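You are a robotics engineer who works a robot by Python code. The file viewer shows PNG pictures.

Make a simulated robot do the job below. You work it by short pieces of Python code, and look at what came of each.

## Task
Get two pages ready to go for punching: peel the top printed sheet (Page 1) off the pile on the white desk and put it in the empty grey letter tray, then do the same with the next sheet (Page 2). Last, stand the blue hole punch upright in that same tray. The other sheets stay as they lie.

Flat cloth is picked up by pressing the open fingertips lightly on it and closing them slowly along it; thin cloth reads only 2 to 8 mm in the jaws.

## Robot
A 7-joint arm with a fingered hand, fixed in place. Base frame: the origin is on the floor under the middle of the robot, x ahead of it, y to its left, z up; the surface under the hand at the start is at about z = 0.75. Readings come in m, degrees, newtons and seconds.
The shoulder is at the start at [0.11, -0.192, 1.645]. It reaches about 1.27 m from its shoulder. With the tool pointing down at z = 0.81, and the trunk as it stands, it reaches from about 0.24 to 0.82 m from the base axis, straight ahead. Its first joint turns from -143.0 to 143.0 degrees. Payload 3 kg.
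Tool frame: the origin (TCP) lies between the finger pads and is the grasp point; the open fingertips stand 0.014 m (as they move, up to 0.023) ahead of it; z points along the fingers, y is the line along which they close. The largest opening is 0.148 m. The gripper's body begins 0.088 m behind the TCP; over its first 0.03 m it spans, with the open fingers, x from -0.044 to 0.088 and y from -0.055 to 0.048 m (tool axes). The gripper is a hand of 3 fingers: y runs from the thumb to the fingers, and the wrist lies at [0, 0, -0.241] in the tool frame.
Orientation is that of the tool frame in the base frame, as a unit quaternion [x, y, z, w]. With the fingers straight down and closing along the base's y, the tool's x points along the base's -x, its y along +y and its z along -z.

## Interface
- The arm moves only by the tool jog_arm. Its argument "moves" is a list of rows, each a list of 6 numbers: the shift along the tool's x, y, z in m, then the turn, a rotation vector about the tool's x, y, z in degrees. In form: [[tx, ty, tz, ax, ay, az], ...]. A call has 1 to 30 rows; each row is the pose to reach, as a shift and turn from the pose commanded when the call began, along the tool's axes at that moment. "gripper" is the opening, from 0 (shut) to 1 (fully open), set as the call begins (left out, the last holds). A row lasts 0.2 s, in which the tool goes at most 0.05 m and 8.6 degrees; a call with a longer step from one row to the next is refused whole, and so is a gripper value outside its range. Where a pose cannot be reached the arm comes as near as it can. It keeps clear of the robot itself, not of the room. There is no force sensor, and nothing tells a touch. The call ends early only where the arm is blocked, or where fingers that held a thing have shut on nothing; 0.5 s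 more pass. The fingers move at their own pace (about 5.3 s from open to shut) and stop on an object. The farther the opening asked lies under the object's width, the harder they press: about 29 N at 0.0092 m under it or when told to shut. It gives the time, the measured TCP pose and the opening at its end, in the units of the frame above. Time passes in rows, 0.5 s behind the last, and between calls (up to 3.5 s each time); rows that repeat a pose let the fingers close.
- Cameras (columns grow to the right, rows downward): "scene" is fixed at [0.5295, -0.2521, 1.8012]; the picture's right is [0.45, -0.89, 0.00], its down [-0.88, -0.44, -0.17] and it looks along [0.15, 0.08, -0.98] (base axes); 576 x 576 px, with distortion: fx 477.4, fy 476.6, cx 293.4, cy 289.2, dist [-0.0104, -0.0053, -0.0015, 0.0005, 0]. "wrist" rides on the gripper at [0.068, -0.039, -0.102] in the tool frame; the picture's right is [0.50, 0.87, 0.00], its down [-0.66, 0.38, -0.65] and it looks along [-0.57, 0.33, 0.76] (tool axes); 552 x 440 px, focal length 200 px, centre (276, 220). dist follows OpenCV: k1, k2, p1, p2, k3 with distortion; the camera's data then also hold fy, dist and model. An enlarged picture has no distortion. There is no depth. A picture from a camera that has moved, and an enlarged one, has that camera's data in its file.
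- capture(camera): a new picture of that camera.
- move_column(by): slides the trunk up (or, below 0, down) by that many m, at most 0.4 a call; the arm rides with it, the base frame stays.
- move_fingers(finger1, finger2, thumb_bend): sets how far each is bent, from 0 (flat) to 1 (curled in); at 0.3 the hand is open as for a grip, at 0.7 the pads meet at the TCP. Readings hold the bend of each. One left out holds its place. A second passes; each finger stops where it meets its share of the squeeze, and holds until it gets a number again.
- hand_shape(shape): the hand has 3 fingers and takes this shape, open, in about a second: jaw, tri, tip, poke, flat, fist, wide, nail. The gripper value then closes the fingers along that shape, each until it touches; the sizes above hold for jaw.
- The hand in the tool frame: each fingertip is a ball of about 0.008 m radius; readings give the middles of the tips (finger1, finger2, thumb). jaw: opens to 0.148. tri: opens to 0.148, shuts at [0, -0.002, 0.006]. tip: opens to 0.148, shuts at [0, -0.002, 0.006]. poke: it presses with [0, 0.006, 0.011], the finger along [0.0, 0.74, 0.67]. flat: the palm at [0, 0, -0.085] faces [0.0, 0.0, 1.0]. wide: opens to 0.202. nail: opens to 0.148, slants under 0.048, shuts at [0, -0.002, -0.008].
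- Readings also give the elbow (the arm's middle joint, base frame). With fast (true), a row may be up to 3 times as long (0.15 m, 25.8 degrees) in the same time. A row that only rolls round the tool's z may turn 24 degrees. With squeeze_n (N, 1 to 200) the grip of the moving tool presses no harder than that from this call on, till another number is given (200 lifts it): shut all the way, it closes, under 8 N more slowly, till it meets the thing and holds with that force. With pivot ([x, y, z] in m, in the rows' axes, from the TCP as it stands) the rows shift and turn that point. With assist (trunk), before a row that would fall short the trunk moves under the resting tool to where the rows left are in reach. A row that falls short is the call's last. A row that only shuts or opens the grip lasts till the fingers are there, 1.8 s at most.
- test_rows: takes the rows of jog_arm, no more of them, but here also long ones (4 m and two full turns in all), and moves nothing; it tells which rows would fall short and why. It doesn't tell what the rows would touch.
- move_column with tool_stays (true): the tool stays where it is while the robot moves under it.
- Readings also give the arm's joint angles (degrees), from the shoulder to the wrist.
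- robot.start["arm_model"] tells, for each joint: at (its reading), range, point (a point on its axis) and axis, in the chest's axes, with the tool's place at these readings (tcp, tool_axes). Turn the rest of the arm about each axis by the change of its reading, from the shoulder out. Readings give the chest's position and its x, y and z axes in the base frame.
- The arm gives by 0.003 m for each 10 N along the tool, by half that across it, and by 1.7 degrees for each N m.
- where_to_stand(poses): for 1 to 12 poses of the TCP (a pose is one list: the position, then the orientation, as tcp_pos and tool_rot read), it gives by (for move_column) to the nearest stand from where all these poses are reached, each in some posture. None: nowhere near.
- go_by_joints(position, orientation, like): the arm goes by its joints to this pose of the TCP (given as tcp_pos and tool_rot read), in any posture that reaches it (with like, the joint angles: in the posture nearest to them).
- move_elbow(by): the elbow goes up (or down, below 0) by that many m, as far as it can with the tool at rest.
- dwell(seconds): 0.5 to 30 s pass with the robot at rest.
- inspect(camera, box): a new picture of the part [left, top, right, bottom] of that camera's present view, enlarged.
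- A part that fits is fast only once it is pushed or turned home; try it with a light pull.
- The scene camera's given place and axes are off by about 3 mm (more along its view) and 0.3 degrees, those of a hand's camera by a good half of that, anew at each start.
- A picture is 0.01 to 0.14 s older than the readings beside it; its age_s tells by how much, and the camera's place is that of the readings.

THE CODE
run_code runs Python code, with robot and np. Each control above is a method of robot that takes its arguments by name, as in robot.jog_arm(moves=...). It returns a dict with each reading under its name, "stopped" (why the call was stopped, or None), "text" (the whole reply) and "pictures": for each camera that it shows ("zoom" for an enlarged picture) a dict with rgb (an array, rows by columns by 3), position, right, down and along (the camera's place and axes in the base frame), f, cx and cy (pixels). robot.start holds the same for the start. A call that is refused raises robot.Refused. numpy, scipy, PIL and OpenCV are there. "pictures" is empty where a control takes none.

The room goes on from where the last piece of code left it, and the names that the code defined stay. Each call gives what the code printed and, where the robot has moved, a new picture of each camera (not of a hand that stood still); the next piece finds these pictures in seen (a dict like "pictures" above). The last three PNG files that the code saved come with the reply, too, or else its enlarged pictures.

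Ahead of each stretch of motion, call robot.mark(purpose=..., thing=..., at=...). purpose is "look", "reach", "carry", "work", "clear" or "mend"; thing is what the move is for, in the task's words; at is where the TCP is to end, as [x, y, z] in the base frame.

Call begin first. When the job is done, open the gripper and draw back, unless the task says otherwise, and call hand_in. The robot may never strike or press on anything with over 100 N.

Request:
begin()

```text
The code runs in /workdir/runs/start0.
time_s: 0.0
tcp_pos: [0.7254, 0.1718, 0.982]
tool_rot: [0.0, 1.0, 0.0, -0.001]
grip_width: 0.1479
shape: jaw
bend: [0.3, 0.3, 0.3]
fingertips: [[0.0717, 0.0406, 0.0062], [-0.0708, 0.0408, 0.0057], [0.0, -0.0823, 0.0067]]
joint angles: [5.7, 15.2, -28.0, 12.7, -37.6, -36.0, -62.4]
elbow: [0.491, 0.0514, 1.266]
trunk travel left (down, up): [-0.763, 0.127]
chest position: [0.0029, -0.0001, 1.5597]
chest axes: [[1.0, -0.0002, -0.0017], [0.0002, 1.0, 0.0004], [0.0017, -0.0004, 1.0]]
at 0 s; pictures: scene, wrist
```

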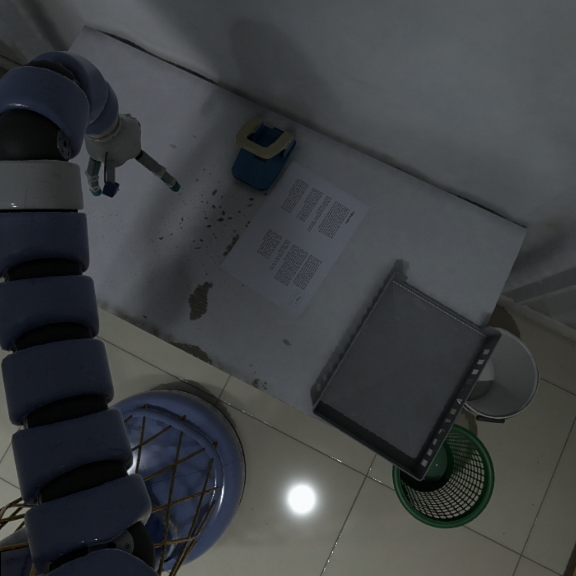

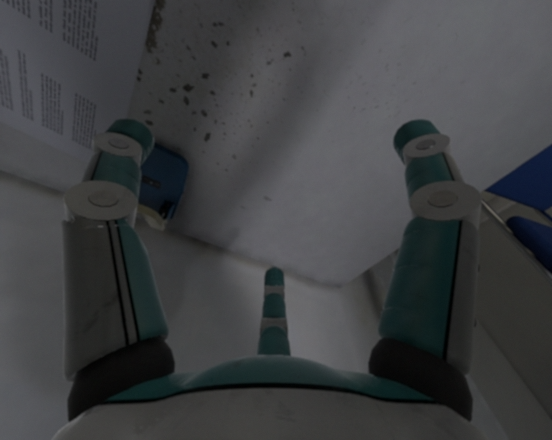

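```python
import json
print(robot.start.keys())
print(robot.start['text'])
print(robot.start['arm_model'])
for k,v in robot.start['pictures'].items():
    print(k, {a:(b if a!='rgb' else b.shape) for a,b in v.items()})
from PIL import Image
def save(rgb,name,scale=1,gain=1.0):
    a=np.clip(np.asarray(rgb).astype(float)*gain,0,255).astype(np.uint8)
    im=Image.fromarray(a)
    if scale!=1: im=im.resize((int(im.width*scale),int(im.height*scale)),Image.LANCZOS)
    im.save(name)
z1=robot.inspect(camera='scene',box=[205,145,385,325])['pictures']['zoom']
z2=robot.inspect(camera='scene',box=[215,105,315,205])['pictures']['zoom']
z3=robot.inspect(camera='scene',box=[295,255,525,485])['pictures']['zoom']
for z in (z1,z2,z3): print({a:(b if a!='rgb' else b.shape) for a,b in z.items()})
save(z1['rgb'],'z1.png',1.6,2);save(z2['rgb'],'z2.png',1.6,2.5);save(z3['rgb'],'z3.png',1.6,2)
```

```text
dict_keys(['stopped', 'text', 'time_s', 'tcp_pos', 'tool_rot', 'grip_width', 'shape', 'bend', 'fingertips', 'joint angles', 'elbow', 'trunk travel left (down, up)', 'chest position', 'chest axes', 'pictures', 'arm_model'])
time_s: 0.0
tcp_pos: [0.7254, 0.1718, 0.982]
tool_rot: [0.0, 1.0, 0.0, -0.001]
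grip_width: 0.1479
shape: jaw
bend: [0.3, 0.3, 0.3]
fingertips: [[0.0717, 0.0406, 0.0062], [-0.0708, 0.0408, 0.0057], [0.0, -0.0823, 0.0067]]
joint angles: [5.7, 15.2, -28.0, 12.7, -37.6, -36.0, -62.4]
elbow: [0.491, 0.0514, 1.266]
trunk travel left (down, up): [-0.763, 0.127]
chest position: [0.0029, -0.0001, 1.5597]
chest axes: [[1.0, -0.0002, -0.0017], [0.0002, 1.0, 0.0004], [0.0017, -0.0004, 1.0]]
{'at': [5.68, 15.18, -27.96, 12.74, -37.56, -35.96, -62.4], 'range': [[-141.0, 141.0], [-24.0, 37.0], [-36.0, 36.0], [-17.0, 37.0], [-164.0, 164.0], [-39.0, 39.0], [-172.0, 172.0]], 'point': [[0.1071, -0.1914, 0.0853], [0.1683, -0.1975, -0.145], [0.2785, -0.171, -0.2497], [0.4889, 0.0507, -0.2917], [0.5559, 0.0857, -0.2672], [0.7217, 0.1721, -0.3352], [0.7218, 0.1721, -0.3952]], 'axis': [[0.0017, -0.0004, -1.0], [-0.2967, -2.9853, 0.0007], [-1.3915, 0.138, -1.43], [2.1354, -2.4653, -2.3157], [0.8431, 0.4405, 0.3085], [1.3881, -2.6595, 0.0036], [0.0018, -0.0004, -1.0]], 'slides': [False, False, False, False, False, False, False], 'tcp': [0.7221, 0.172, -0.5759], 'tool_axes': [[-1.0, 0.0006, -0.0018], [0.0006, 1.0, -0.0004], [0.0018, -0.0004, -1.0]]}
scene {'position': array([ 0.5295, -0.2521,  1.8012]), 'right': array([ 0.4494, -0.8933,  0.    ]), 'down': array([-0.8799, -0.4426, -0.1727]), 'along': array([ 0.1543,  0.0776, -0.985 ]), 'f': 477.4, 'cx': 293.4, 'cy': 289.2, 'fy': 476.6, 'dist': array([-0.0104, -0.0053, -0.0015,  0.0005,  0.    ]), 'model': 'radial', 'age_s': 0.098, 'rgb': (576, 576, 3)}
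wrist {'position': array([0.6577, 0.1304, 1.0833]), 'right': array([-0.4998,  0.8661,  0.0021]), 'down': array([0.6573, 0.3777, 0.6521]), 'along': array([ 0.564 ,  0.3274, -0.7582]), 'f': 200.5, 'cx': 276.0, 'cy': 220.0, 'age_s': 0.023, 'rgb': (440, 552, 3)}
{'position': array([ 0.5295, -0.2521,  1.8012]), 'right': array([ 0.4494, -0.8933,  0.    ]), 'down': array([-0.8799, -0.4426, -0.1727]), 'along': array([ 0.1543,  0.0776, -0.985 ]), 'f': 1524.5, 'cx': 282.9, 'cy': 461.3, 'age_s': 0.098, 'rgb': (576, 576, 3)}
{'position': array([ 0.5295, -0.2521,  1.8012]), 'right': array([ 0.4494, -0.8933,  0.    ]), 'down': array([-0.8799, -0.4426, -0.1727]), 'along': array([ 0.1543,  0.0776, -0.985 ]), 'f': 2741.6, 'cx': 451.4, 'cy': 1059.9, 'age_s': 0.098, 'rgb': (576, 576, 3)}
{'position': array([ 0.5295, -0.2521,  1.8012]), 'right': array([ 0.4494, -0.8933,  0.    ]), 'down': array([-0.8799, -0.4426, -0.1727]), 'along': array([ 0.1543,  0.0776, -0.985 ]), 'f': 1186.2, 'cx': -3.4, 'cy': 85.0, 'age_s': 0.098, 'rgb': (576, 576, 3)}
at 0 s; pictures: z1.png, z2.png, z3.png
```

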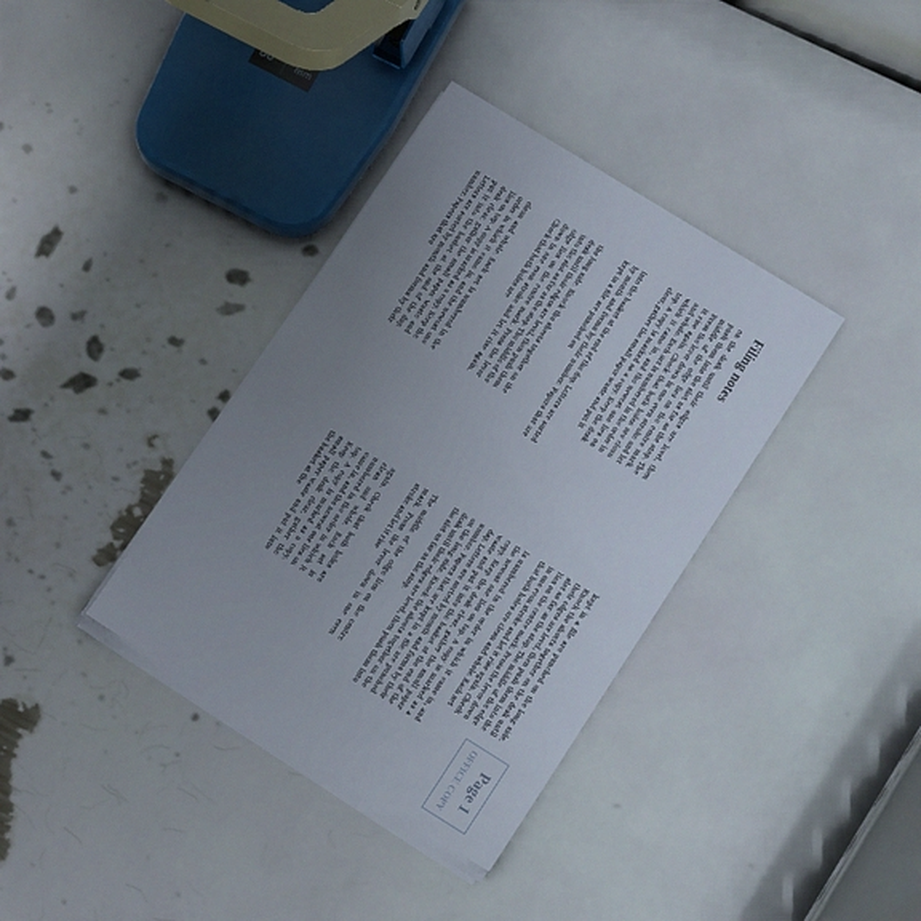

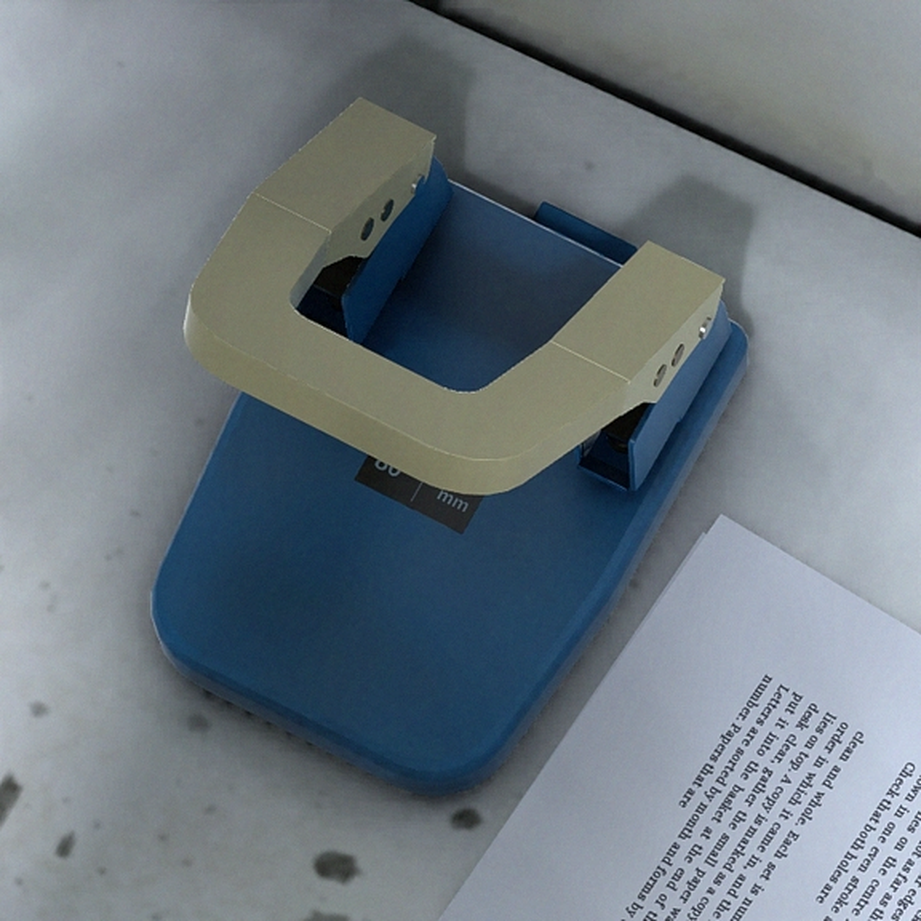

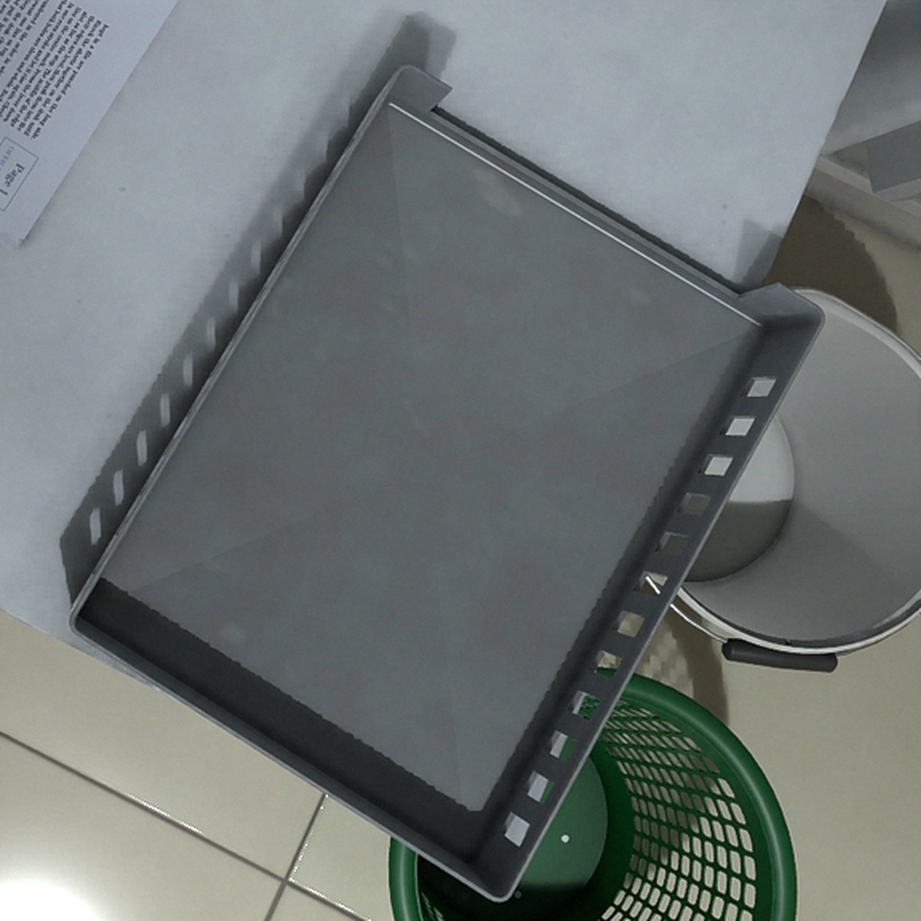

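```python
import cv2
def ray(p,u,v):
    if 'dist' in p:
        K=np.array([[p['f'],0,p['cx']],[0,p.get('fy',p['f']),p['cy']],[0,0,1]])
        x,y=cv2.undistortPoints(np.array([[[u,v]]],float),K,np.array(p['dist']))[0,0]
    else:
        x=(u-p['cx'])/p['f'];y=(v-p['cy'])/p['f']
    d=x*np.array(p['right'])+y*np.array(p['down'])+np.array(p['along'])
    return np.array(p['position']),d/np.linalg.norm(d)
def onz(p,u,v,z=0.75):
    o,d=ray(p,u,v);return o+d*(z-o[2])/d[2]
def proj(p,P):
    q=np.array(P)-np.array(p['position'])
    x=q@p['right'];y=q@p['down'];z=q@p['along']
    return np.array([p['cx']+p['f']*x/z,p['cy']+p.get('fy',p['f'])*y/z])
def tri(rays):
    A=np.zeros((3,3));b=np.zeros(3)
    for o,d in rays:
        M=np.eye(3)-np.outer(d,d);A+=M;b+=M@o
    P=np.linalg.solve(A,b)
    return P,[float(np.linalg.norm(np.cross(P-o,d))) for o,d in rays]
np.set_printoptions(precision=4,suppress=True)
for n,(u,v) in dict(far_left=(451,81),far_right=(845,318),near_right=(487,876),near_left=(79,624)).items():
    print(n,onz(z1,u/1.6,v/1.6))
for n,(u,v) in dict(fl=(405,66),fr=(826,310),nr=(505,903),nl=(70,630)).items():
    print(n,onz(z3,u/1.6,v/1.6,0.81),onz(z3,u/1.6,v/1.6,0.83))
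for n,(u,v) in dict(fl=(390,104),fr=(762,325),nr=(470,860)).items():
    print(n,onz(z3,u/1.6,v/1.6,0.755))
S=robot.start['pictures']['scene']
for u,v in [(85,26),(527,227),(490,325),(310,411),(110,311)]: print(onz(S,u,v))
a=robot.inspect(camera='scene',box=[210,240,270,300])['pictures']['zoom']
b=robot.inspect(camera='scene',box=[262,272,322,332])['pictures']['zoom']
c=robot.inspect(camera='wrist',box=[0,0,240,240])['pictures']['zoom']
save(a['rgb'],'z1.png',1.6,2.2);save(b['rgb'],'z2.png',1.6,2.2);save(c['rgb'],'z3.png',2,2)
```

```text
far_left [ 0.9675 -0.031   0.75  ]
far_right [ 0.9456 -0.241   0.75  ]
near_right [ 0.6467 -0.2098  0.75  ]
near_left [0.6657 0.0009 0.75  ]
fl [ 0.8171 -0.3526  0.81  ] [ 0.8113 -0.3506  0.83  ]
fr [ 0.7974 -0.603   0.81  ] [ 0.792  -0.5959  0.83  ]
nr [ 0.4539 -0.573   0.81  ] [ 0.4554 -0.5666  0.83  ]
nl [ 0.4748 -0.3225  0.81  ] [ 0.4759 -0.321   0.83  ]
fl [ 0.8094 -0.3598  0.755 ]
fr [ 0.7888 -0.5942  0.755 ]
nr [ 0.461  -0.5657  0.755 ]
[1.0553 0.5934 0.75  ]
[ 1.064  -0.5826  0.75  ]
[ 0.8173 -0.5937  0.75  ]
[ 0.473  -0.3203  0.75  ]
[0.4667 0.1726 0.75  ]
at 0 s; pictures: z1.png, z2.png, z3.png
```

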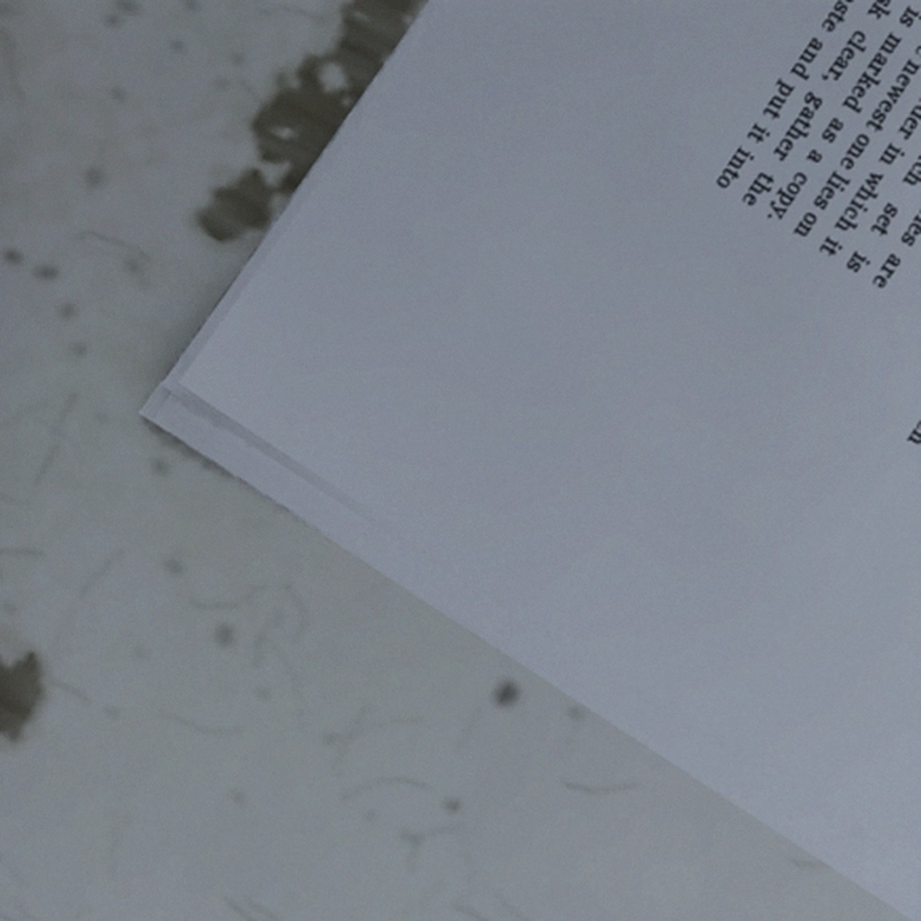

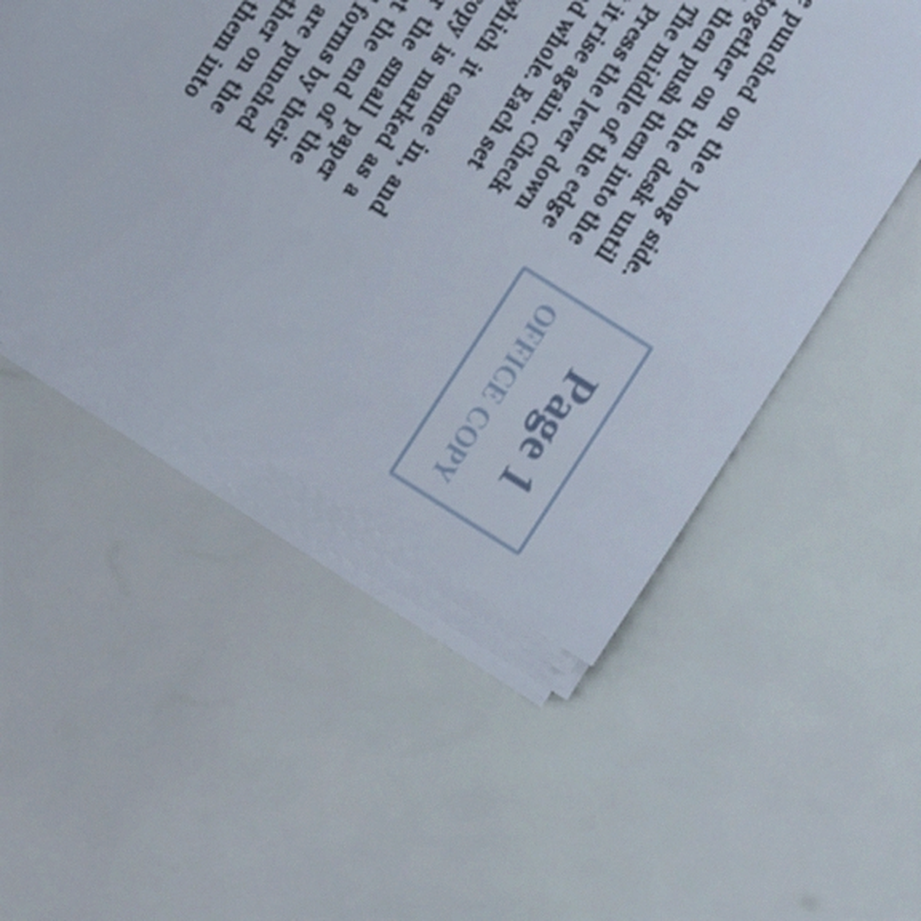

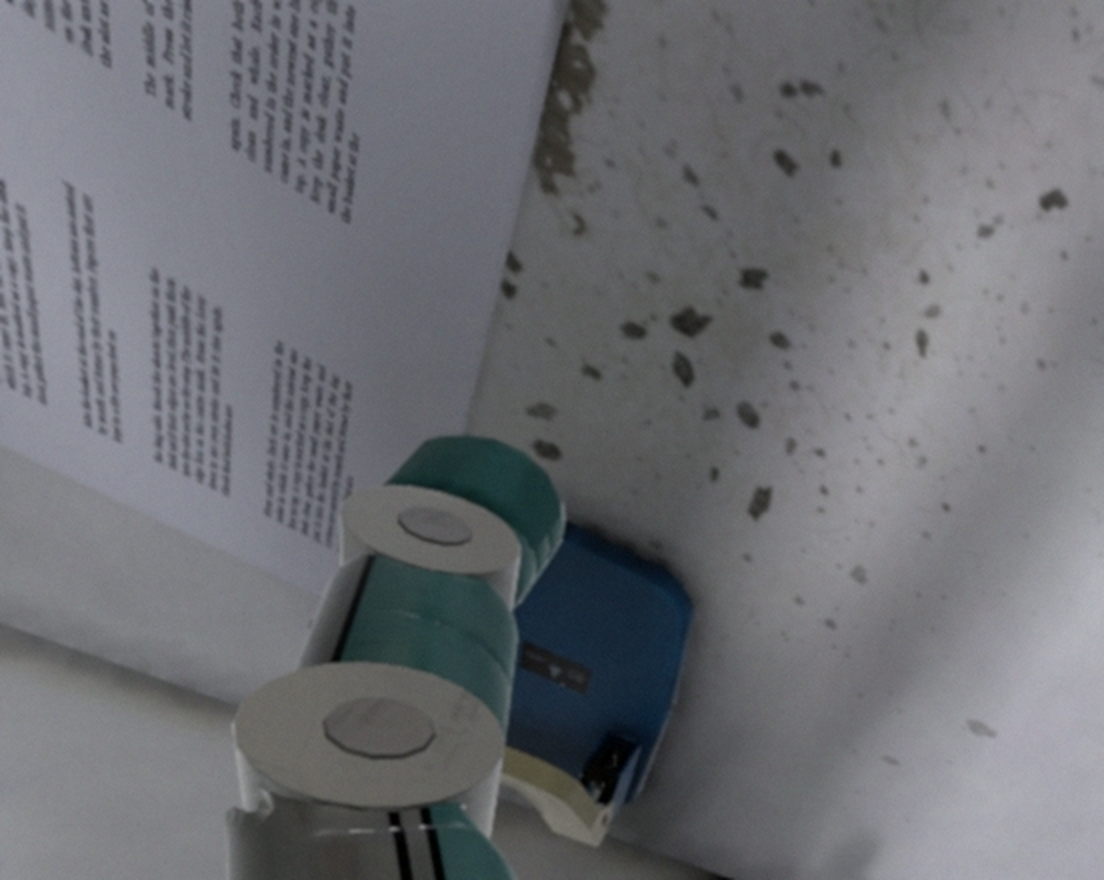

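```python
h=robot.inspect(camera='scene',box=[80,105,190,215])['pictures']['zoom']
save(h['rgb'],'z1.png',1.6,2.5)
def stretch(rgb,lo=1,hi=99.5):
    a=rgb.astype(float);l,hh=np.percentile(a,lo),np.percentile(a,hi)
    return np.clip((a-l)/(hh-l)*255,0,255)
def avg(cam,box,n=4):
    ps=[robot.inspect(camera=cam,box=box)['pictures']['zoom'] for i in range(n)]
    p=dict(ps[0]);p['rgb']=np.mean([q['rgb'].astype(float) for q in ps],0);return p
cs=[avg('scene',[u-20,v-20,u+20,v+20]) for u,v in [(230,265),(298,305),(295,172),(358,210)]]
im=np.vstack([np.hstack([stretch(cs[0]['rgb'],8),stretch(cs[1]['rgb'],8)]),np.hstack([stretch(cs[2]['rgb'],25),stretch(cs[3]['rgb'],8)])])
save(im,'z2.png')
# desk height from specks
for (a_,b_) in [((237,276),(541,411)),((310,250),(546,450)),((95,347),(688,322)),((45,315),(779,340)),((50,242),(748,413)),((78,382),(752,278)),((155,372),(633,330))]:
    print(tri([ray(z1,a_[0]/1.6,a_[1]/1.6),ray(c,b_[0]/2,b_[1]/2)]))
print(robot.capture(camera='wrist')['text'])
```

```text
(array([0.8249, 0.0066, 0.7602]), [0.012031127349471014, 0.012031127349471074])
(array([ 0.8648, -0.0069,  0.713 ]), [0.012810007578524856, 0.012810007578524654])
(array([0.7655, 0.049 , 0.7626]), [0.012676239694483131, 0.012676239694483242])
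(array([0.7632, 0.0781, 0.7557]), [0.019568746223257282, 0.01956874622325719])
(array([0.7868, 0.0815, 0.7795]), [0.02081976871442271, 0.02081976871442274])
(array([0.7508, 0.058 , 0.7329]), [0.016206168844922444, 0.016206168844922916])
(array([0.7785, 0.0258, 0.7422]), [0.006479408290203616, 0.006479408290203654])
taken
at 0 s; pictures: z1.png, z2.png
```

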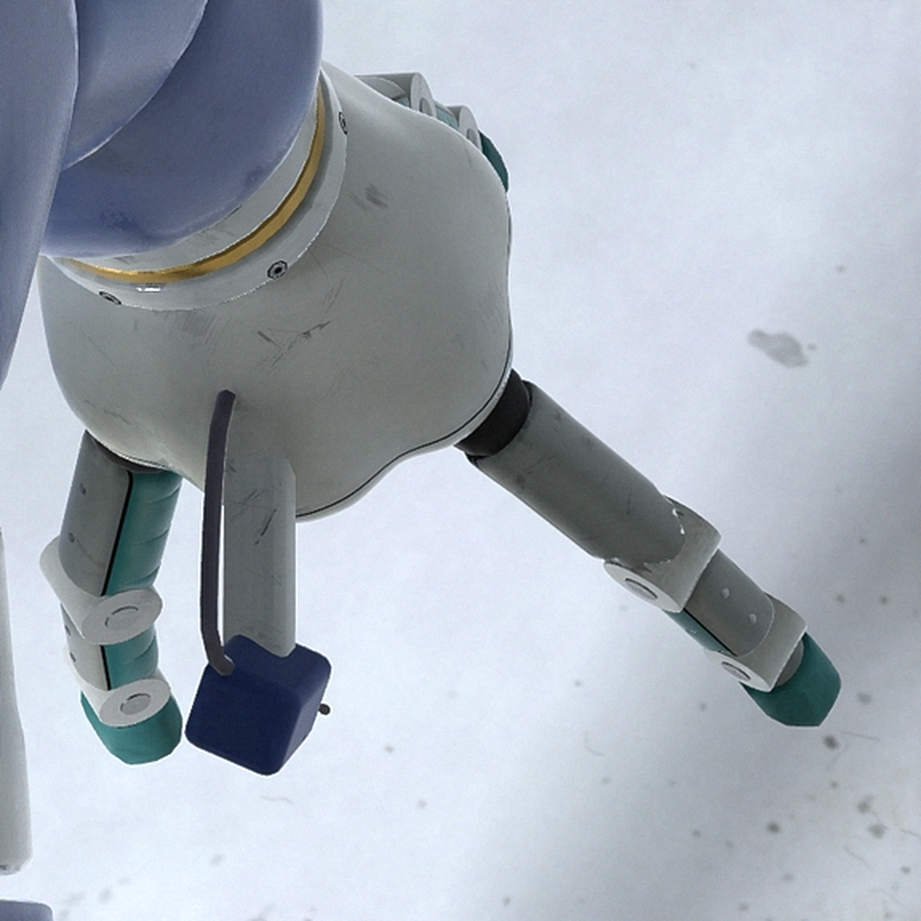

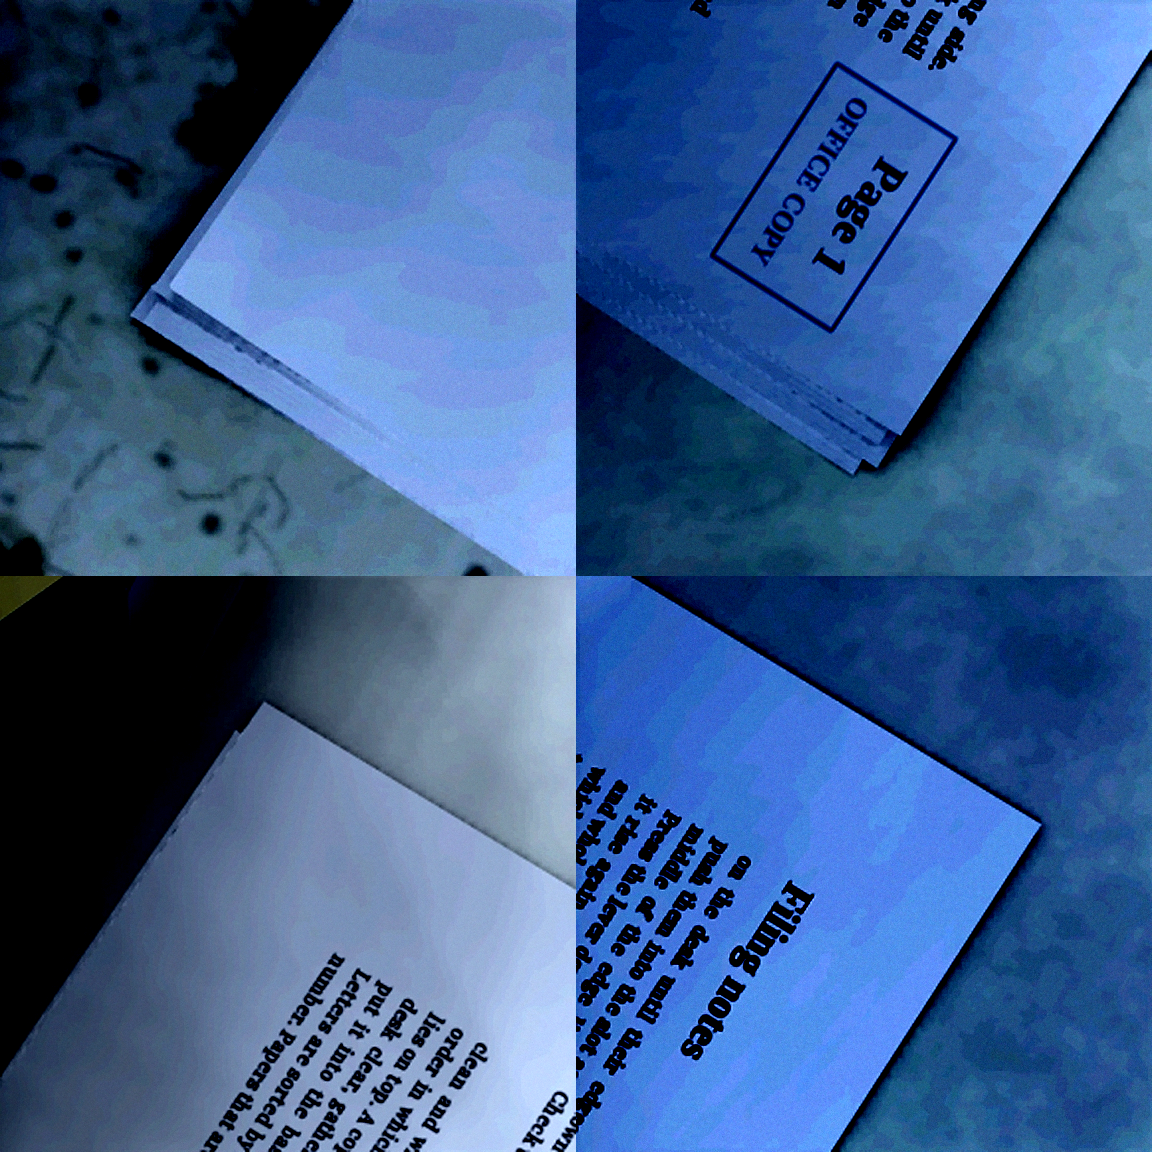

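```python
def rect(p,x0,x1,y0,y1,z=0.75,res=0.0005):
    xs=np.arange(x1,x0,-res);ys=np.arange(y1,y0,-res)
    X,Y=np.meshgrid(xs,ys,indexing='ij')
    q=np.stack([X,Y,np.full_like(X,z)],-1)-p['position']
    zz=q@p['along'];x=q@p['right']/zz;y=q@p['down']/zz
    if 'dist' in p:
        k1,k2,p1,p2,k3=p['dist'];r2=x*x+y*y;f=1+k1*r2+k2*r2*r2
        x,y=x*f+2*p1*x*y+p2*(r2+2*x*x),y*f+p1*(r2+2*y*y)+2*p2*x*y
    u=p['cx']+p['f']*x;v=p['cy']+p.get('fy',p['f'])*y
    u[zz<=0]=-1
    return cv2.remap(np.asarray(p['rgb']).astype(np.float32),u.astype(np.float32),v.astype(np.float32),cv2.INTER_LINEAR)
sz=avg('scene',[150,130,330,310])
wz=avg('wrist',[40,0,300,260])
print({a:(b if a!='rgb' else b.shape) for a,b in wz.items()})
print({a:(b if a!='rgb' else b.shape) for a,b in c.items()})
A=rect(sz,0.66,0.95,-0.12,0.17);B=rect(wz,0.66,0.95,-0.12,0.17)
save(np.hstack([A,B]),'z1.png',1.2,2)
def hp(a):
    g=a.mean(-1).astype(np.float32);return cv2.GaussianBlur(g,(0,0),1.5)-cv2.GaussianBlur(g,(0,0),10)
for z in [0.74,0.745,0.75,0.755,0.76]:
    out=[]
    for box in [(0.72,0.80,0.01,0.08),(0.70,0.78,-0.10,-0.03)]:
        A=hp(rect(sz,box[0]-.02,box[1]+.02,box[2]-.02,box[3]+.02,z));B=hp(rect(wz,*box,z))
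        r=cv2.matchTemplate(A,B,cv2.TM_CCOEFF_NORMED);i,j=np.unravel_index(r.argmax(),r.shape)
        out.append((round(float(r.max()),2),(i-40)*.5,(j-40)*.5))
    print(z,out)
```

```text
{'position': array([0.6577, 0.1304, 1.0833]), 'right': array([-0.4998,  0.8661,  0.0021]), 'down': array([0.6573, 0.3777, 0.6521]), 'along': array([ 0.564 ,  0.3274, -0.7582]), 'f': 339.3, 'cx': 455.4, 'cy': 372.3, 'age_s': 0.023, 'rgb': (440, 552, 3)}
{'position': array([0.6577, 0.1304, 1.0833]), 'right': array([-0.4998,  0.8661,  0.0021]), 'down': array([0.6573, 0.3777, 0.6521]), 'along': array([ 0.564 ,  0.3274, -0.7582]), 'f': 367.5, 'cx': 506.0, 'cy': 403.3, 'age_s': 0.023, 'rgb': (440, 552, 3)}
0.74 [(0.97, np.float64(-7.5), np.float64(-13.0)), (0.26, np.float64(-8.0), np.float64(-16.5))]
0.745 [(0.98, np.float64(-7.5), np.float64(-10.5)), (0.29, np.float64(-8.0), np.float64(-13.0))]
0.75 [(0.98, np.float64(-8.0), np.float64(-8.0)), (0.29, np.float64(-8.5), np.float64(-9.0))]
0.755 [(0.98, np.float64(-8.5), np.float64(-5.0)), (0.3, np.float64(-9.0), np.float64(-4.5))]
0.76 [(0.96, np.float64(-9.0), np.float64(-2.5)), (0.3, np.float64(-9.5), np.float64(-0.5))]
at 0 s; pictures: z1.png
```

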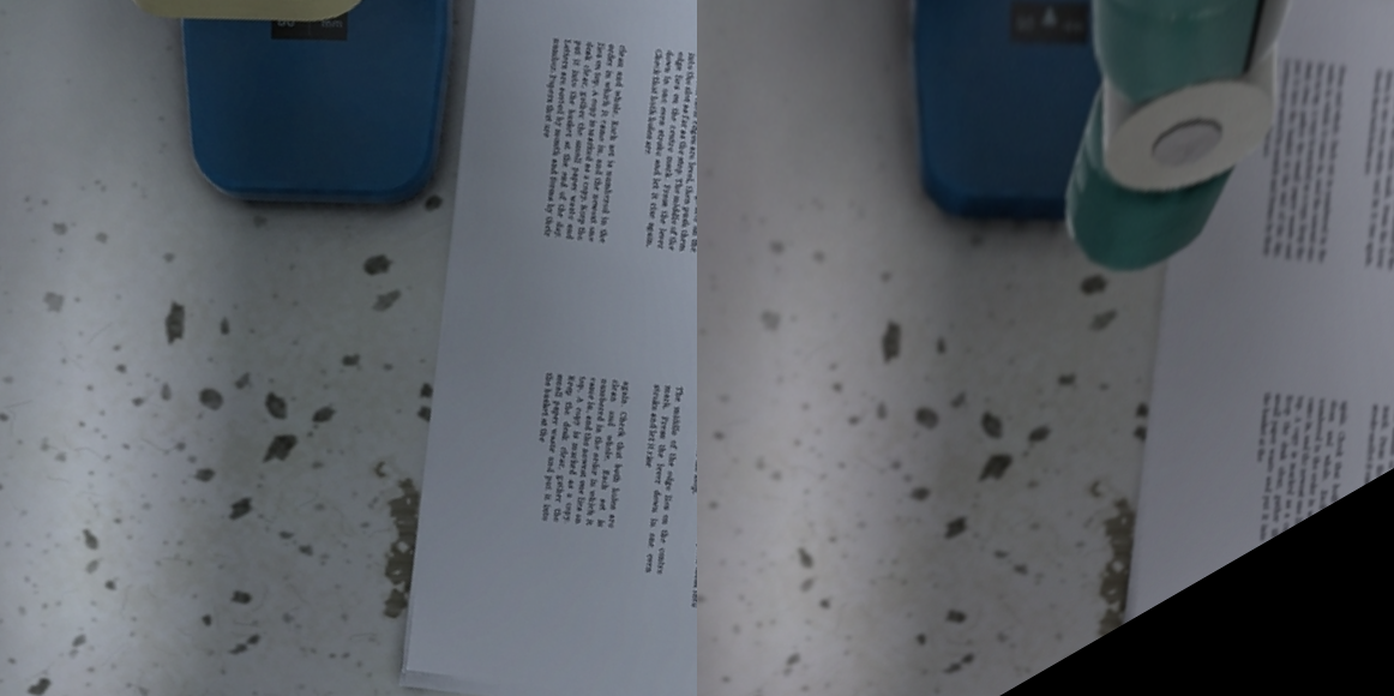

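```python
from scipy.spatial.transform import Rotation as Rot, Slerp
NL=onz(cs[0],170,287);NR=onz(cs[1],901-576,436);FL=onz(cs[2],265,702-576);FR=onz(cs[3],1042-576,825-576)
print(NL,NR,FL,FR,'flat NL',NR+FL-FR, np.linalg.norm(FR-NR),np.linalg.norm(FL-FR))
def Rdown(yaw_y_deg,tilt=0.0):
    # tool y points along azimuth yaw_y; tilt>0 lifts the thumb side
    a=np.radians(yaw_y_deg);y=np.array([np.cos(a),np.sin(a),0]);z=np.array([0,0,-1.]);x=np.cross(y,z)
    return Rot.from_matrix(np.stack([x,y,z],1))*Rot.from_rotvec([np.radians(tilt),0,0])
print(Rdown(-6,20).apply([0,-1,0]))
cmdP=np.array(robot.start['tcp_pos']);cmdR=Rot.from_quat(robot.start['tool_rot'])
def torows(poses):
    return [list(map(float,np.r_[cmdR.inv().apply(np.array(P)-cmdP),np.degrees((cmdR.inv()*R).as_rotvec())])) for P,R in poses]
def pl(P,R): return [float(v) for v in list(P)+list(R.as_quat())]
tests={'pile0':([0.75,-0.12,0.765],Rdown(-6,-9)),'pile1':([0.75,-0.12,0.765],Rdown(-6,25)),'up':([0.8,-0.12,1.05],Rdown(-6,0)),'trayup':([0.72,-0.47,1.05],Rdown(-5,-10)),'tray':([0.58,-0.47,0.78],Rdown(-5,-20)),'punch':([0.95,0.03,0.8],Rdown(0,0)),'punch90':([0.95,0.03,0.8],Rdown(90,0))}
for k,(P,R) in tests.items():
    print(k,robot.where_to_stand(poses=[pl(P,R)])['text'])
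print(robot.where_to_stand(poses=[pl(*v) for v in tests.values()])['text'])
print(robot.test_rows(moves=torows(list(tests.values())[:5]))['text'])
tp=cmdP+cmdR.apply(robot.start['fingertips'])
print([proj(h,t)*1.6 for t in tp])
```

```text
[0.6713 0.0001 0.75  ] [ 0.6488 -0.2099  0.75  ] [ 0.9678 -0.0316  0.75  ] [ 0.9453 -0.2416  0.75  ] flat NL [0.6713 0.0001 0.75  ] 0.2982186472044374 0.2111651417461476
[-0.9345  0.0982  0.342 ]
pile0 by: -0.1
pile1 by: -0.3
up by: 0.0
trayup by: 0.0
tray by: 0.0
punch by: None
punch90 by: None
by: None
would fall short: row 2, 3 (row 2: the arm can't take that pose from this posture; short by 0.003 m and 11.0 degrees; another posture of the arm reaches the last pose; with assist the robot looks for a place from which the rows are in reach)
fingertips at the last pose, as now bent (base frame): [[0.626, -0.403, 0.789], [0.613, -0.544, 0.789], [0.504, -0.464, 0.747]]
[array([138.8973, 750.2644]), array([464.1446, 209.4122]), array([791.0544, 713.0596])]
at 0 s; pictures: scene, wrist
```

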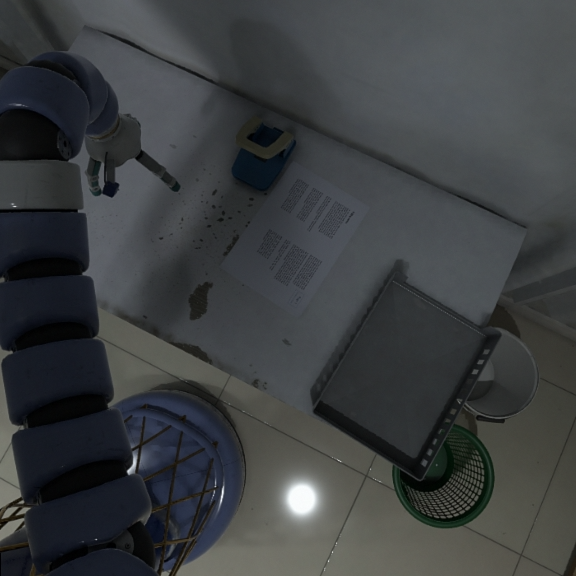

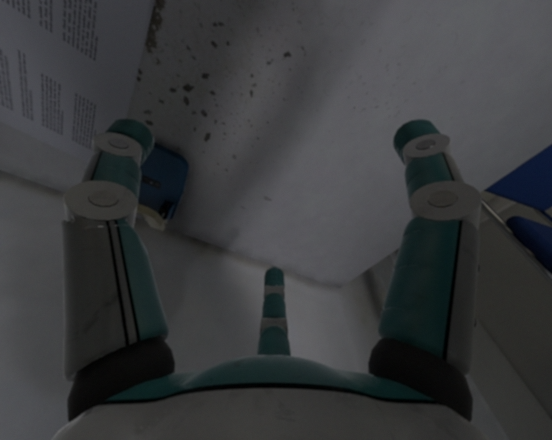

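```python
from scipy.optimize import least_squares
AM=robot.start['arm_model'];q0=np.array(AM['at']);RG=np.array(AM['range'])
CH=np.array(robot.start['chest position'])
def fk(q,dz=0,pts=False):
    R=Rot.identity();t=np.zeros(3);ps=[]
    for i in range(7):
        p=np.array(AM['point'][i]);ps.append(R.apply(p)+t+CH+[0,0,dz])
        r=Rot.from_rotvec(np.array(AM['axis'][i])*np.radians(q[i]-q0[i]))
        t=R.apply(p-r.apply(p))+t;R=R*r
    P=R.apply(AM['tcp'])+t+CH+[0,0,dz];RR=R*Rot.from_matrix(np.array(AM['tool_axes']).T)
    return (P,RR,ps) if pts else (P,RR)
def ik(P,R,dz,qi=None):
    qi=q0 if qi is None else qi
    mid=RG.mean(1);hw=(RG[:,1]-RG[:,0])/2
    def f(q):
        p,r=fk(q,dz);return np.r_[(p-P)*1000,np.degrees((r*R.inv()).as_rotvec())*3,0.3*((q-mid)/hw)**3]
    s=least_squares(f,np.clip(qi,RG[:,0]+.01,RG[:,1]-.01),bounds=(RG[:,0],RG[:,1]))
    return s.x,np.linalg.norm(s.fun[:6])
T={'pile':([0.78,-0.11,0.765],Rdown(-6)),'up':([0.8,-0.2,1.0],Rdown(-6)),'tray':([0.6,-0.46,0.78],Rdown(-5)),
'p10':([0.93,0.04,0.83],Rdown(0,-10)),'p20':([0.95,0.04,0.8],Rdown(0,-20)),'p30':([0.96,0.04,0.79],Rdown(0,-30))}
for dz in [-0.1,-0.2,-0.3,-0.4,-0.5]:
    for k,(P,R) in T.items():
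        q,e=ik(np.array(P),R,dz);print(dz,k,q.round(0),round(e,1))
```

```text
-0.1 pile [  5.  21.  -6.   1.  -6. -22.  14.] 0.0
-0.1 up [ 27.  30. -16.  -4.   0. -25.  12.] 0.0
-0.1 tray [ 55.   5. -29.  25. -61. -37. -59.] 0.0
-0.1 p10 [ -7.  19.  -5.  10.  -8. -25.  15.] 44.9
-0.1 p20 [ -7.  18.  -5.  10. -10. -21.  15.] 46.5
-0.1 p30 [ -8.  17.  -5.  10. -13. -18.  17.] 40.5
-0.2 pile [ 25.  11. -29.  18. -50. -38.  -3.] 0.0
-0.2 up [-19.  32.  15.  -1.  -3. -30.  -6.] 0.0
-0.2 tray [ 59.  28. -21. -11.  -6. -14.  -8.] 0.0
-0.2 p10 [ -7.  22.  -5.  10.  -7. -30.  15.] 26.6
-0.2 p20 [ -8.  20.  -6.  10. -10. -26.  16.] 22.2
-0.2 p30 [ -9.  20.  -6.  10. -14. -23.  18.] 11.3
-0.3 pile [ 38.  15. -36.  12. -46. -39.  12.] 17.0
-0.3 up [ 20.  18. -36.  24. -85. -39. -28.] 90.8
-0.3 tray [ 60.  33. -22. -12.   8. -16. -18.] 0.0
-0.3 p10 [ -7.  24.  -5.  10.  -6. -33.  15.] 18.0
-0.3 p20 [ -8.  23.  -6.  10. -10. -29.  16.] 9.2
-0.3 p30 [ -6.  25.  -7.   6. -15. -23.  22.] 0.0
-0.4 pile [ 19.  33. -16.  -5.   5. -25.  18.] 0.0
-0.4 up [ 18.  21. -36.  24. -89. -39. -30.] 117.5
-0.4 tray [ 85.  37. -36.  -6.  22. -26. -16.] 19.8
-0.4 p10 [ -7.  27.  -5.  10.  -5. -36.  15.] 17.8
-0.4 p20 [ -8.  26.  -6.  10.  -9. -32.  16.] 5.6
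-0.4 p30 [  3.  28. -14.   4. -16. -25.  25.] 0.0
-0.5 pile [-31.  34.  18.  -1.  -8. -32.   2.] 0.0
-0.5 up [ 17.  24. -36.  24. -90. -39. -30.] 143.6
-0.5 tray [ 90.  37. -36.   0.  25. -37. -10.] 47.4
-0.5 p10 [ -7.  30.  -5.  10.  -3. -37.  15.] 25.5
-0.5 p20 [ -7.  29.  -6.  10.  -7. -35.  15.] 10.3
-0.5 p30 [  1.  30. -12.   5. -11. -28.  22.] 0.0
at 0 s; pictures: none, as the robot has not moved
```

```python
last=robot.start
def show(r):
    print('t',r['time_s'],'tcp',r['tcp_pos'],'err mm',((np.array(r['tcp_pos'])-cmdP)*1000).round(1),'rot err',np.degrees((cmdR.inv()*Rot.from_quat(r['tool_rot'])).as_rotvec()).round(2),'grip',r['grip_width'],'bend',r['bend'],'stopped',r['stopped'])
    print('   tips',r['fingertips'],'q',r['joint angles'],'trunk',r['trunk travel left (down, up)'])
def run(poses,**kw):
    global cmdP,cmdR,last
    r=robot.jog_arm(moves=torows(poses),**kw);last=r
    cmdP,cmdR=np.array(poses[-1][0],float),poses[-1][1]
    show(r)
    if r['stopped']: print(r['text'])
    return r
def line(P,R,n,P0=None,R0=None,ease=True):
    P0=cmdP if P0 is None else np.array(P0);R0=cmdR if R0 is None else R0
    sl=Slerp([0,1],Rot.concatenate([R0,R]));out=[]
    for i in range(1,n+1):
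        t=i/n
        if ease: t=0.5*t+0.5*(3*t*t-2*t**3)
        out.append((P0+(np.array(P)-P0)*t,sl(min(t,1))))
    return out
P=np.array([0.755,-0.120,0.90]);R=Rdown(-6.1)
path=line(P,R,15)
print(robot.test_rows(moves=torows(path))['text'])
robot.mark(purpose='reach',thing='top printed sheet (Page 1)',at=[0.755,-0.120,0.765])
r=run(path)
w1=robot.capture(camera='wrist')['pictures']['wrist']
save(w1['rgb'],'z1.png',2,1.8)
```

```text
every row is in reach
fingertips at the last pose, as now bent (base frame): [[0.802, -0.054, 0.895], [0.787, -0.195, 0.895], [0.673, -0.112, 0.894]]
t 4.4 tcp [0.7528, -0.1195, 0.902] err mm [-2.2  0.5  2. ] rot err [ 0.01  0.16 -0.02] grip 0.1479 bend [0.3, 0.3, 0.3] stopped None
   tips [[0.0717, 0.0406, 0.0062], [-0.0708, 0.0408, 0.0057], [0.0, -0.0823, 0.0067]] q [20.3, 9.8, -24.2, 18.3, -43.0, -35.8, -1.0] trunk [-0.763, 0.127]
at 4 s; pictures: scene, wrist, z1.png
```

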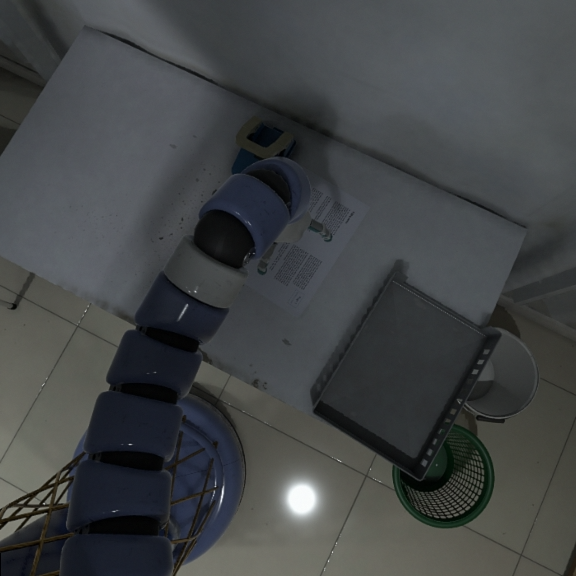

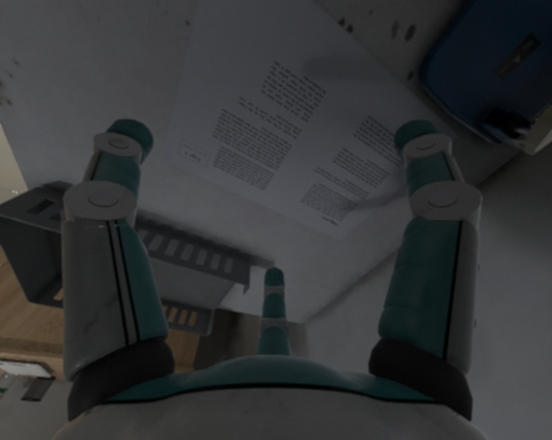

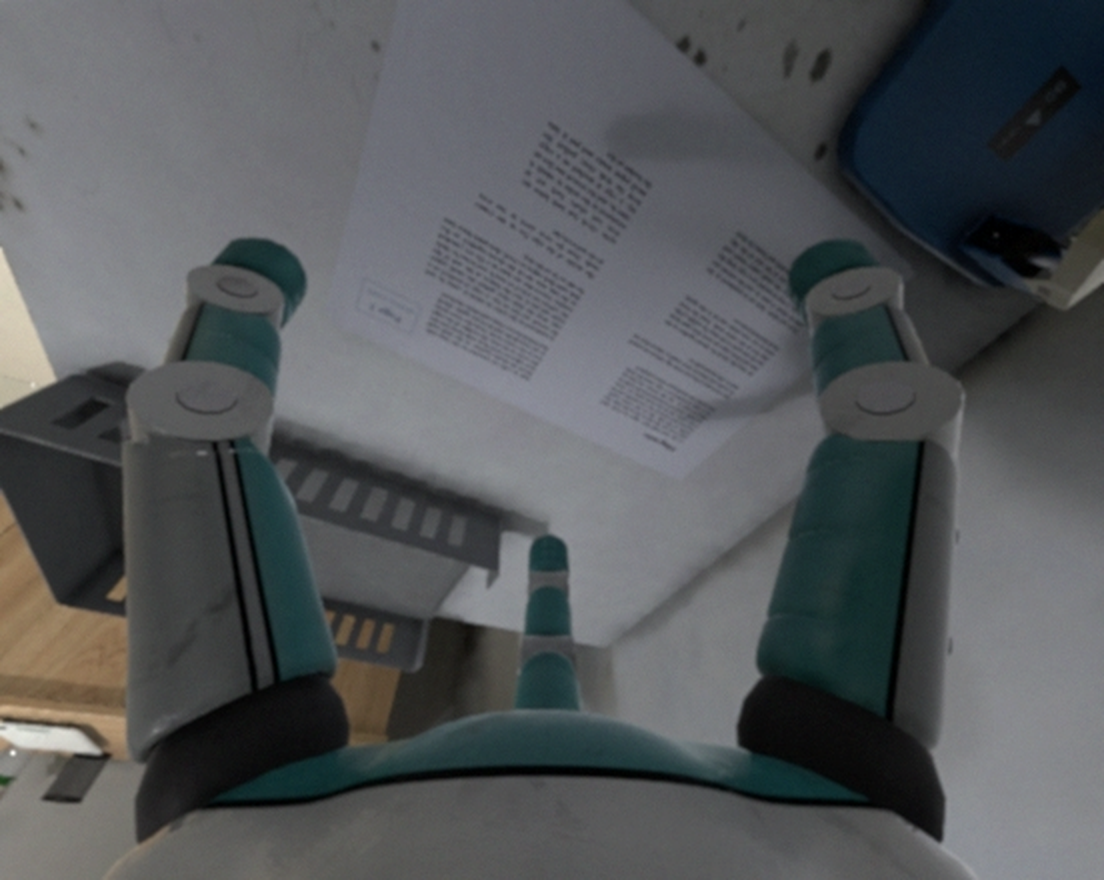

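```python
wA=avg('wrist',[150,20,430,250]);wA_p=avg('wrist',[392,0,552,170]);wA_t=avg('wrist',[0,160,290,350])
sA=avg('scene',[230,170,370,310])
rA=last
r=robot.move_column(by=-0.1);last=r;cmdP=cmdP+[0,0,-0.1];show(r);print(r['text'])
wB=avg('wrist',[100,0,460,300]);wB_p=avg('wrist',[392,0,552,240]);wB_t=avg('wrist',[0,220,290,400]);wBf=robot.capture(camera='wrist')['pictures']['wrist']
sB=avg('scene',[230,170,370,310]);rB=last
def match(p1,p2,box,z,m=0.02,res=0.0005):
    A=hp(rect(p1,box[0]-m,box[1]+m,box[2]-m,box[3]+m,z,res));B=hp(rect(p2,*box,z,res))
    r=cv2.matchTemplate(A,B,cv2.TM_CCOEFF_NORMED);i,j=np.unravel_index(r.argmax(),r.shape)
    di=dj=0
    if 0<i<r.shape[0]-1 and 0<j<r.shape[1]-1:
        di=0.5*(r[i-1,j]-r[i+1,j])/(r[i-1,j]-2*r[i,j]+r[i+1,j]);dj=0.5*(r[i,j-1]-r[i,j+1])/(r[i,j-1]-2*r[i,j]+r[i,j+1])
    return np.array([r.max(),((i+di)*res-m)*1000,((j+dj)*res-m)*1000]).round(2)
for z in [0.745,0.75,0.755]:
    print(z,'A-B',match(wA,wB,(0.72,0.80,-0.15,-0.05),z),'0-A',match(wz,wA,(0.79,0.84,-0.01,0.02),z),'S-B',match(z1,wB,(0.72,0.80,-0.15,-0.05),z))
save(np.hstack([rect(p,0.62,1.0,-0.28,0.04) for p in (wA,wB)]),'z1.png',1,2)
```

```text
t 6.1 tcp [0.7535, -0.1206, 0.8035] err mm [-1.5 -0.6  3.5] rot err [ 0.01  0.16 -0.02] grip 0.1479 bend [0.3, 0.3, 0.3] stopped None
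   tips [[0.0717, 0.0406, 0.0062], [-0.0708, 0.0408, 0.0057], [0.0, -0.0823, 0.0067]] q [21.2, 9.8, -24.9, 18.1, -44.1, -35.7, -1.1] trunk [-0.663, 0.227]
time_s: 6.1
tcp_pos: [0.7535, -0.1206, 0.8035]
tool_rot: [0.744, 0.669, 0.001, -0.001]
grip_width: 0.1479
shape: jaw
bend: [0.3, 0.3, 0.3]
fingertips: [[0.0717, 0.0406, 0.0062], [-0.0708, 0.0408, 0.0057], [0.0, -0.0823, 0.0067]]
joint angles: [21.2, 9.8, -24.9, 18.1, -44.1, -35.7, -1.1]
elbow: [0.4933, -0.088, 1.0877]
trunk travel left (down, up): [-0.663, 0.227]
chest position: [0.0028, -0.002, 1.4604]
chest axes: [[1.0, 0.0, -0.0017], [0.0, 1.0, 0.001], [0.0017, -0.001, 1.0]]
0.745 A-B [ 0.71  0.69 -1.67] 0-A [ 0.39 -0.92  7.07] S-B [ 0.31 -9.68 -6.96]
0.75 A-B [ 0.88  0.38 -1.  ] 0-A [ 0.35 -0.46  3.89] S-B [ 0.77 -9.51 -4.8 ]
0.755 A-B [ 0.9  -0.09 -0.23] 0-A [ 0.34 -0.05  0.62] S-B [ 0.87 -9.51 -2.21]
at 6 s; pictures: scene, wrist, z1.png
```

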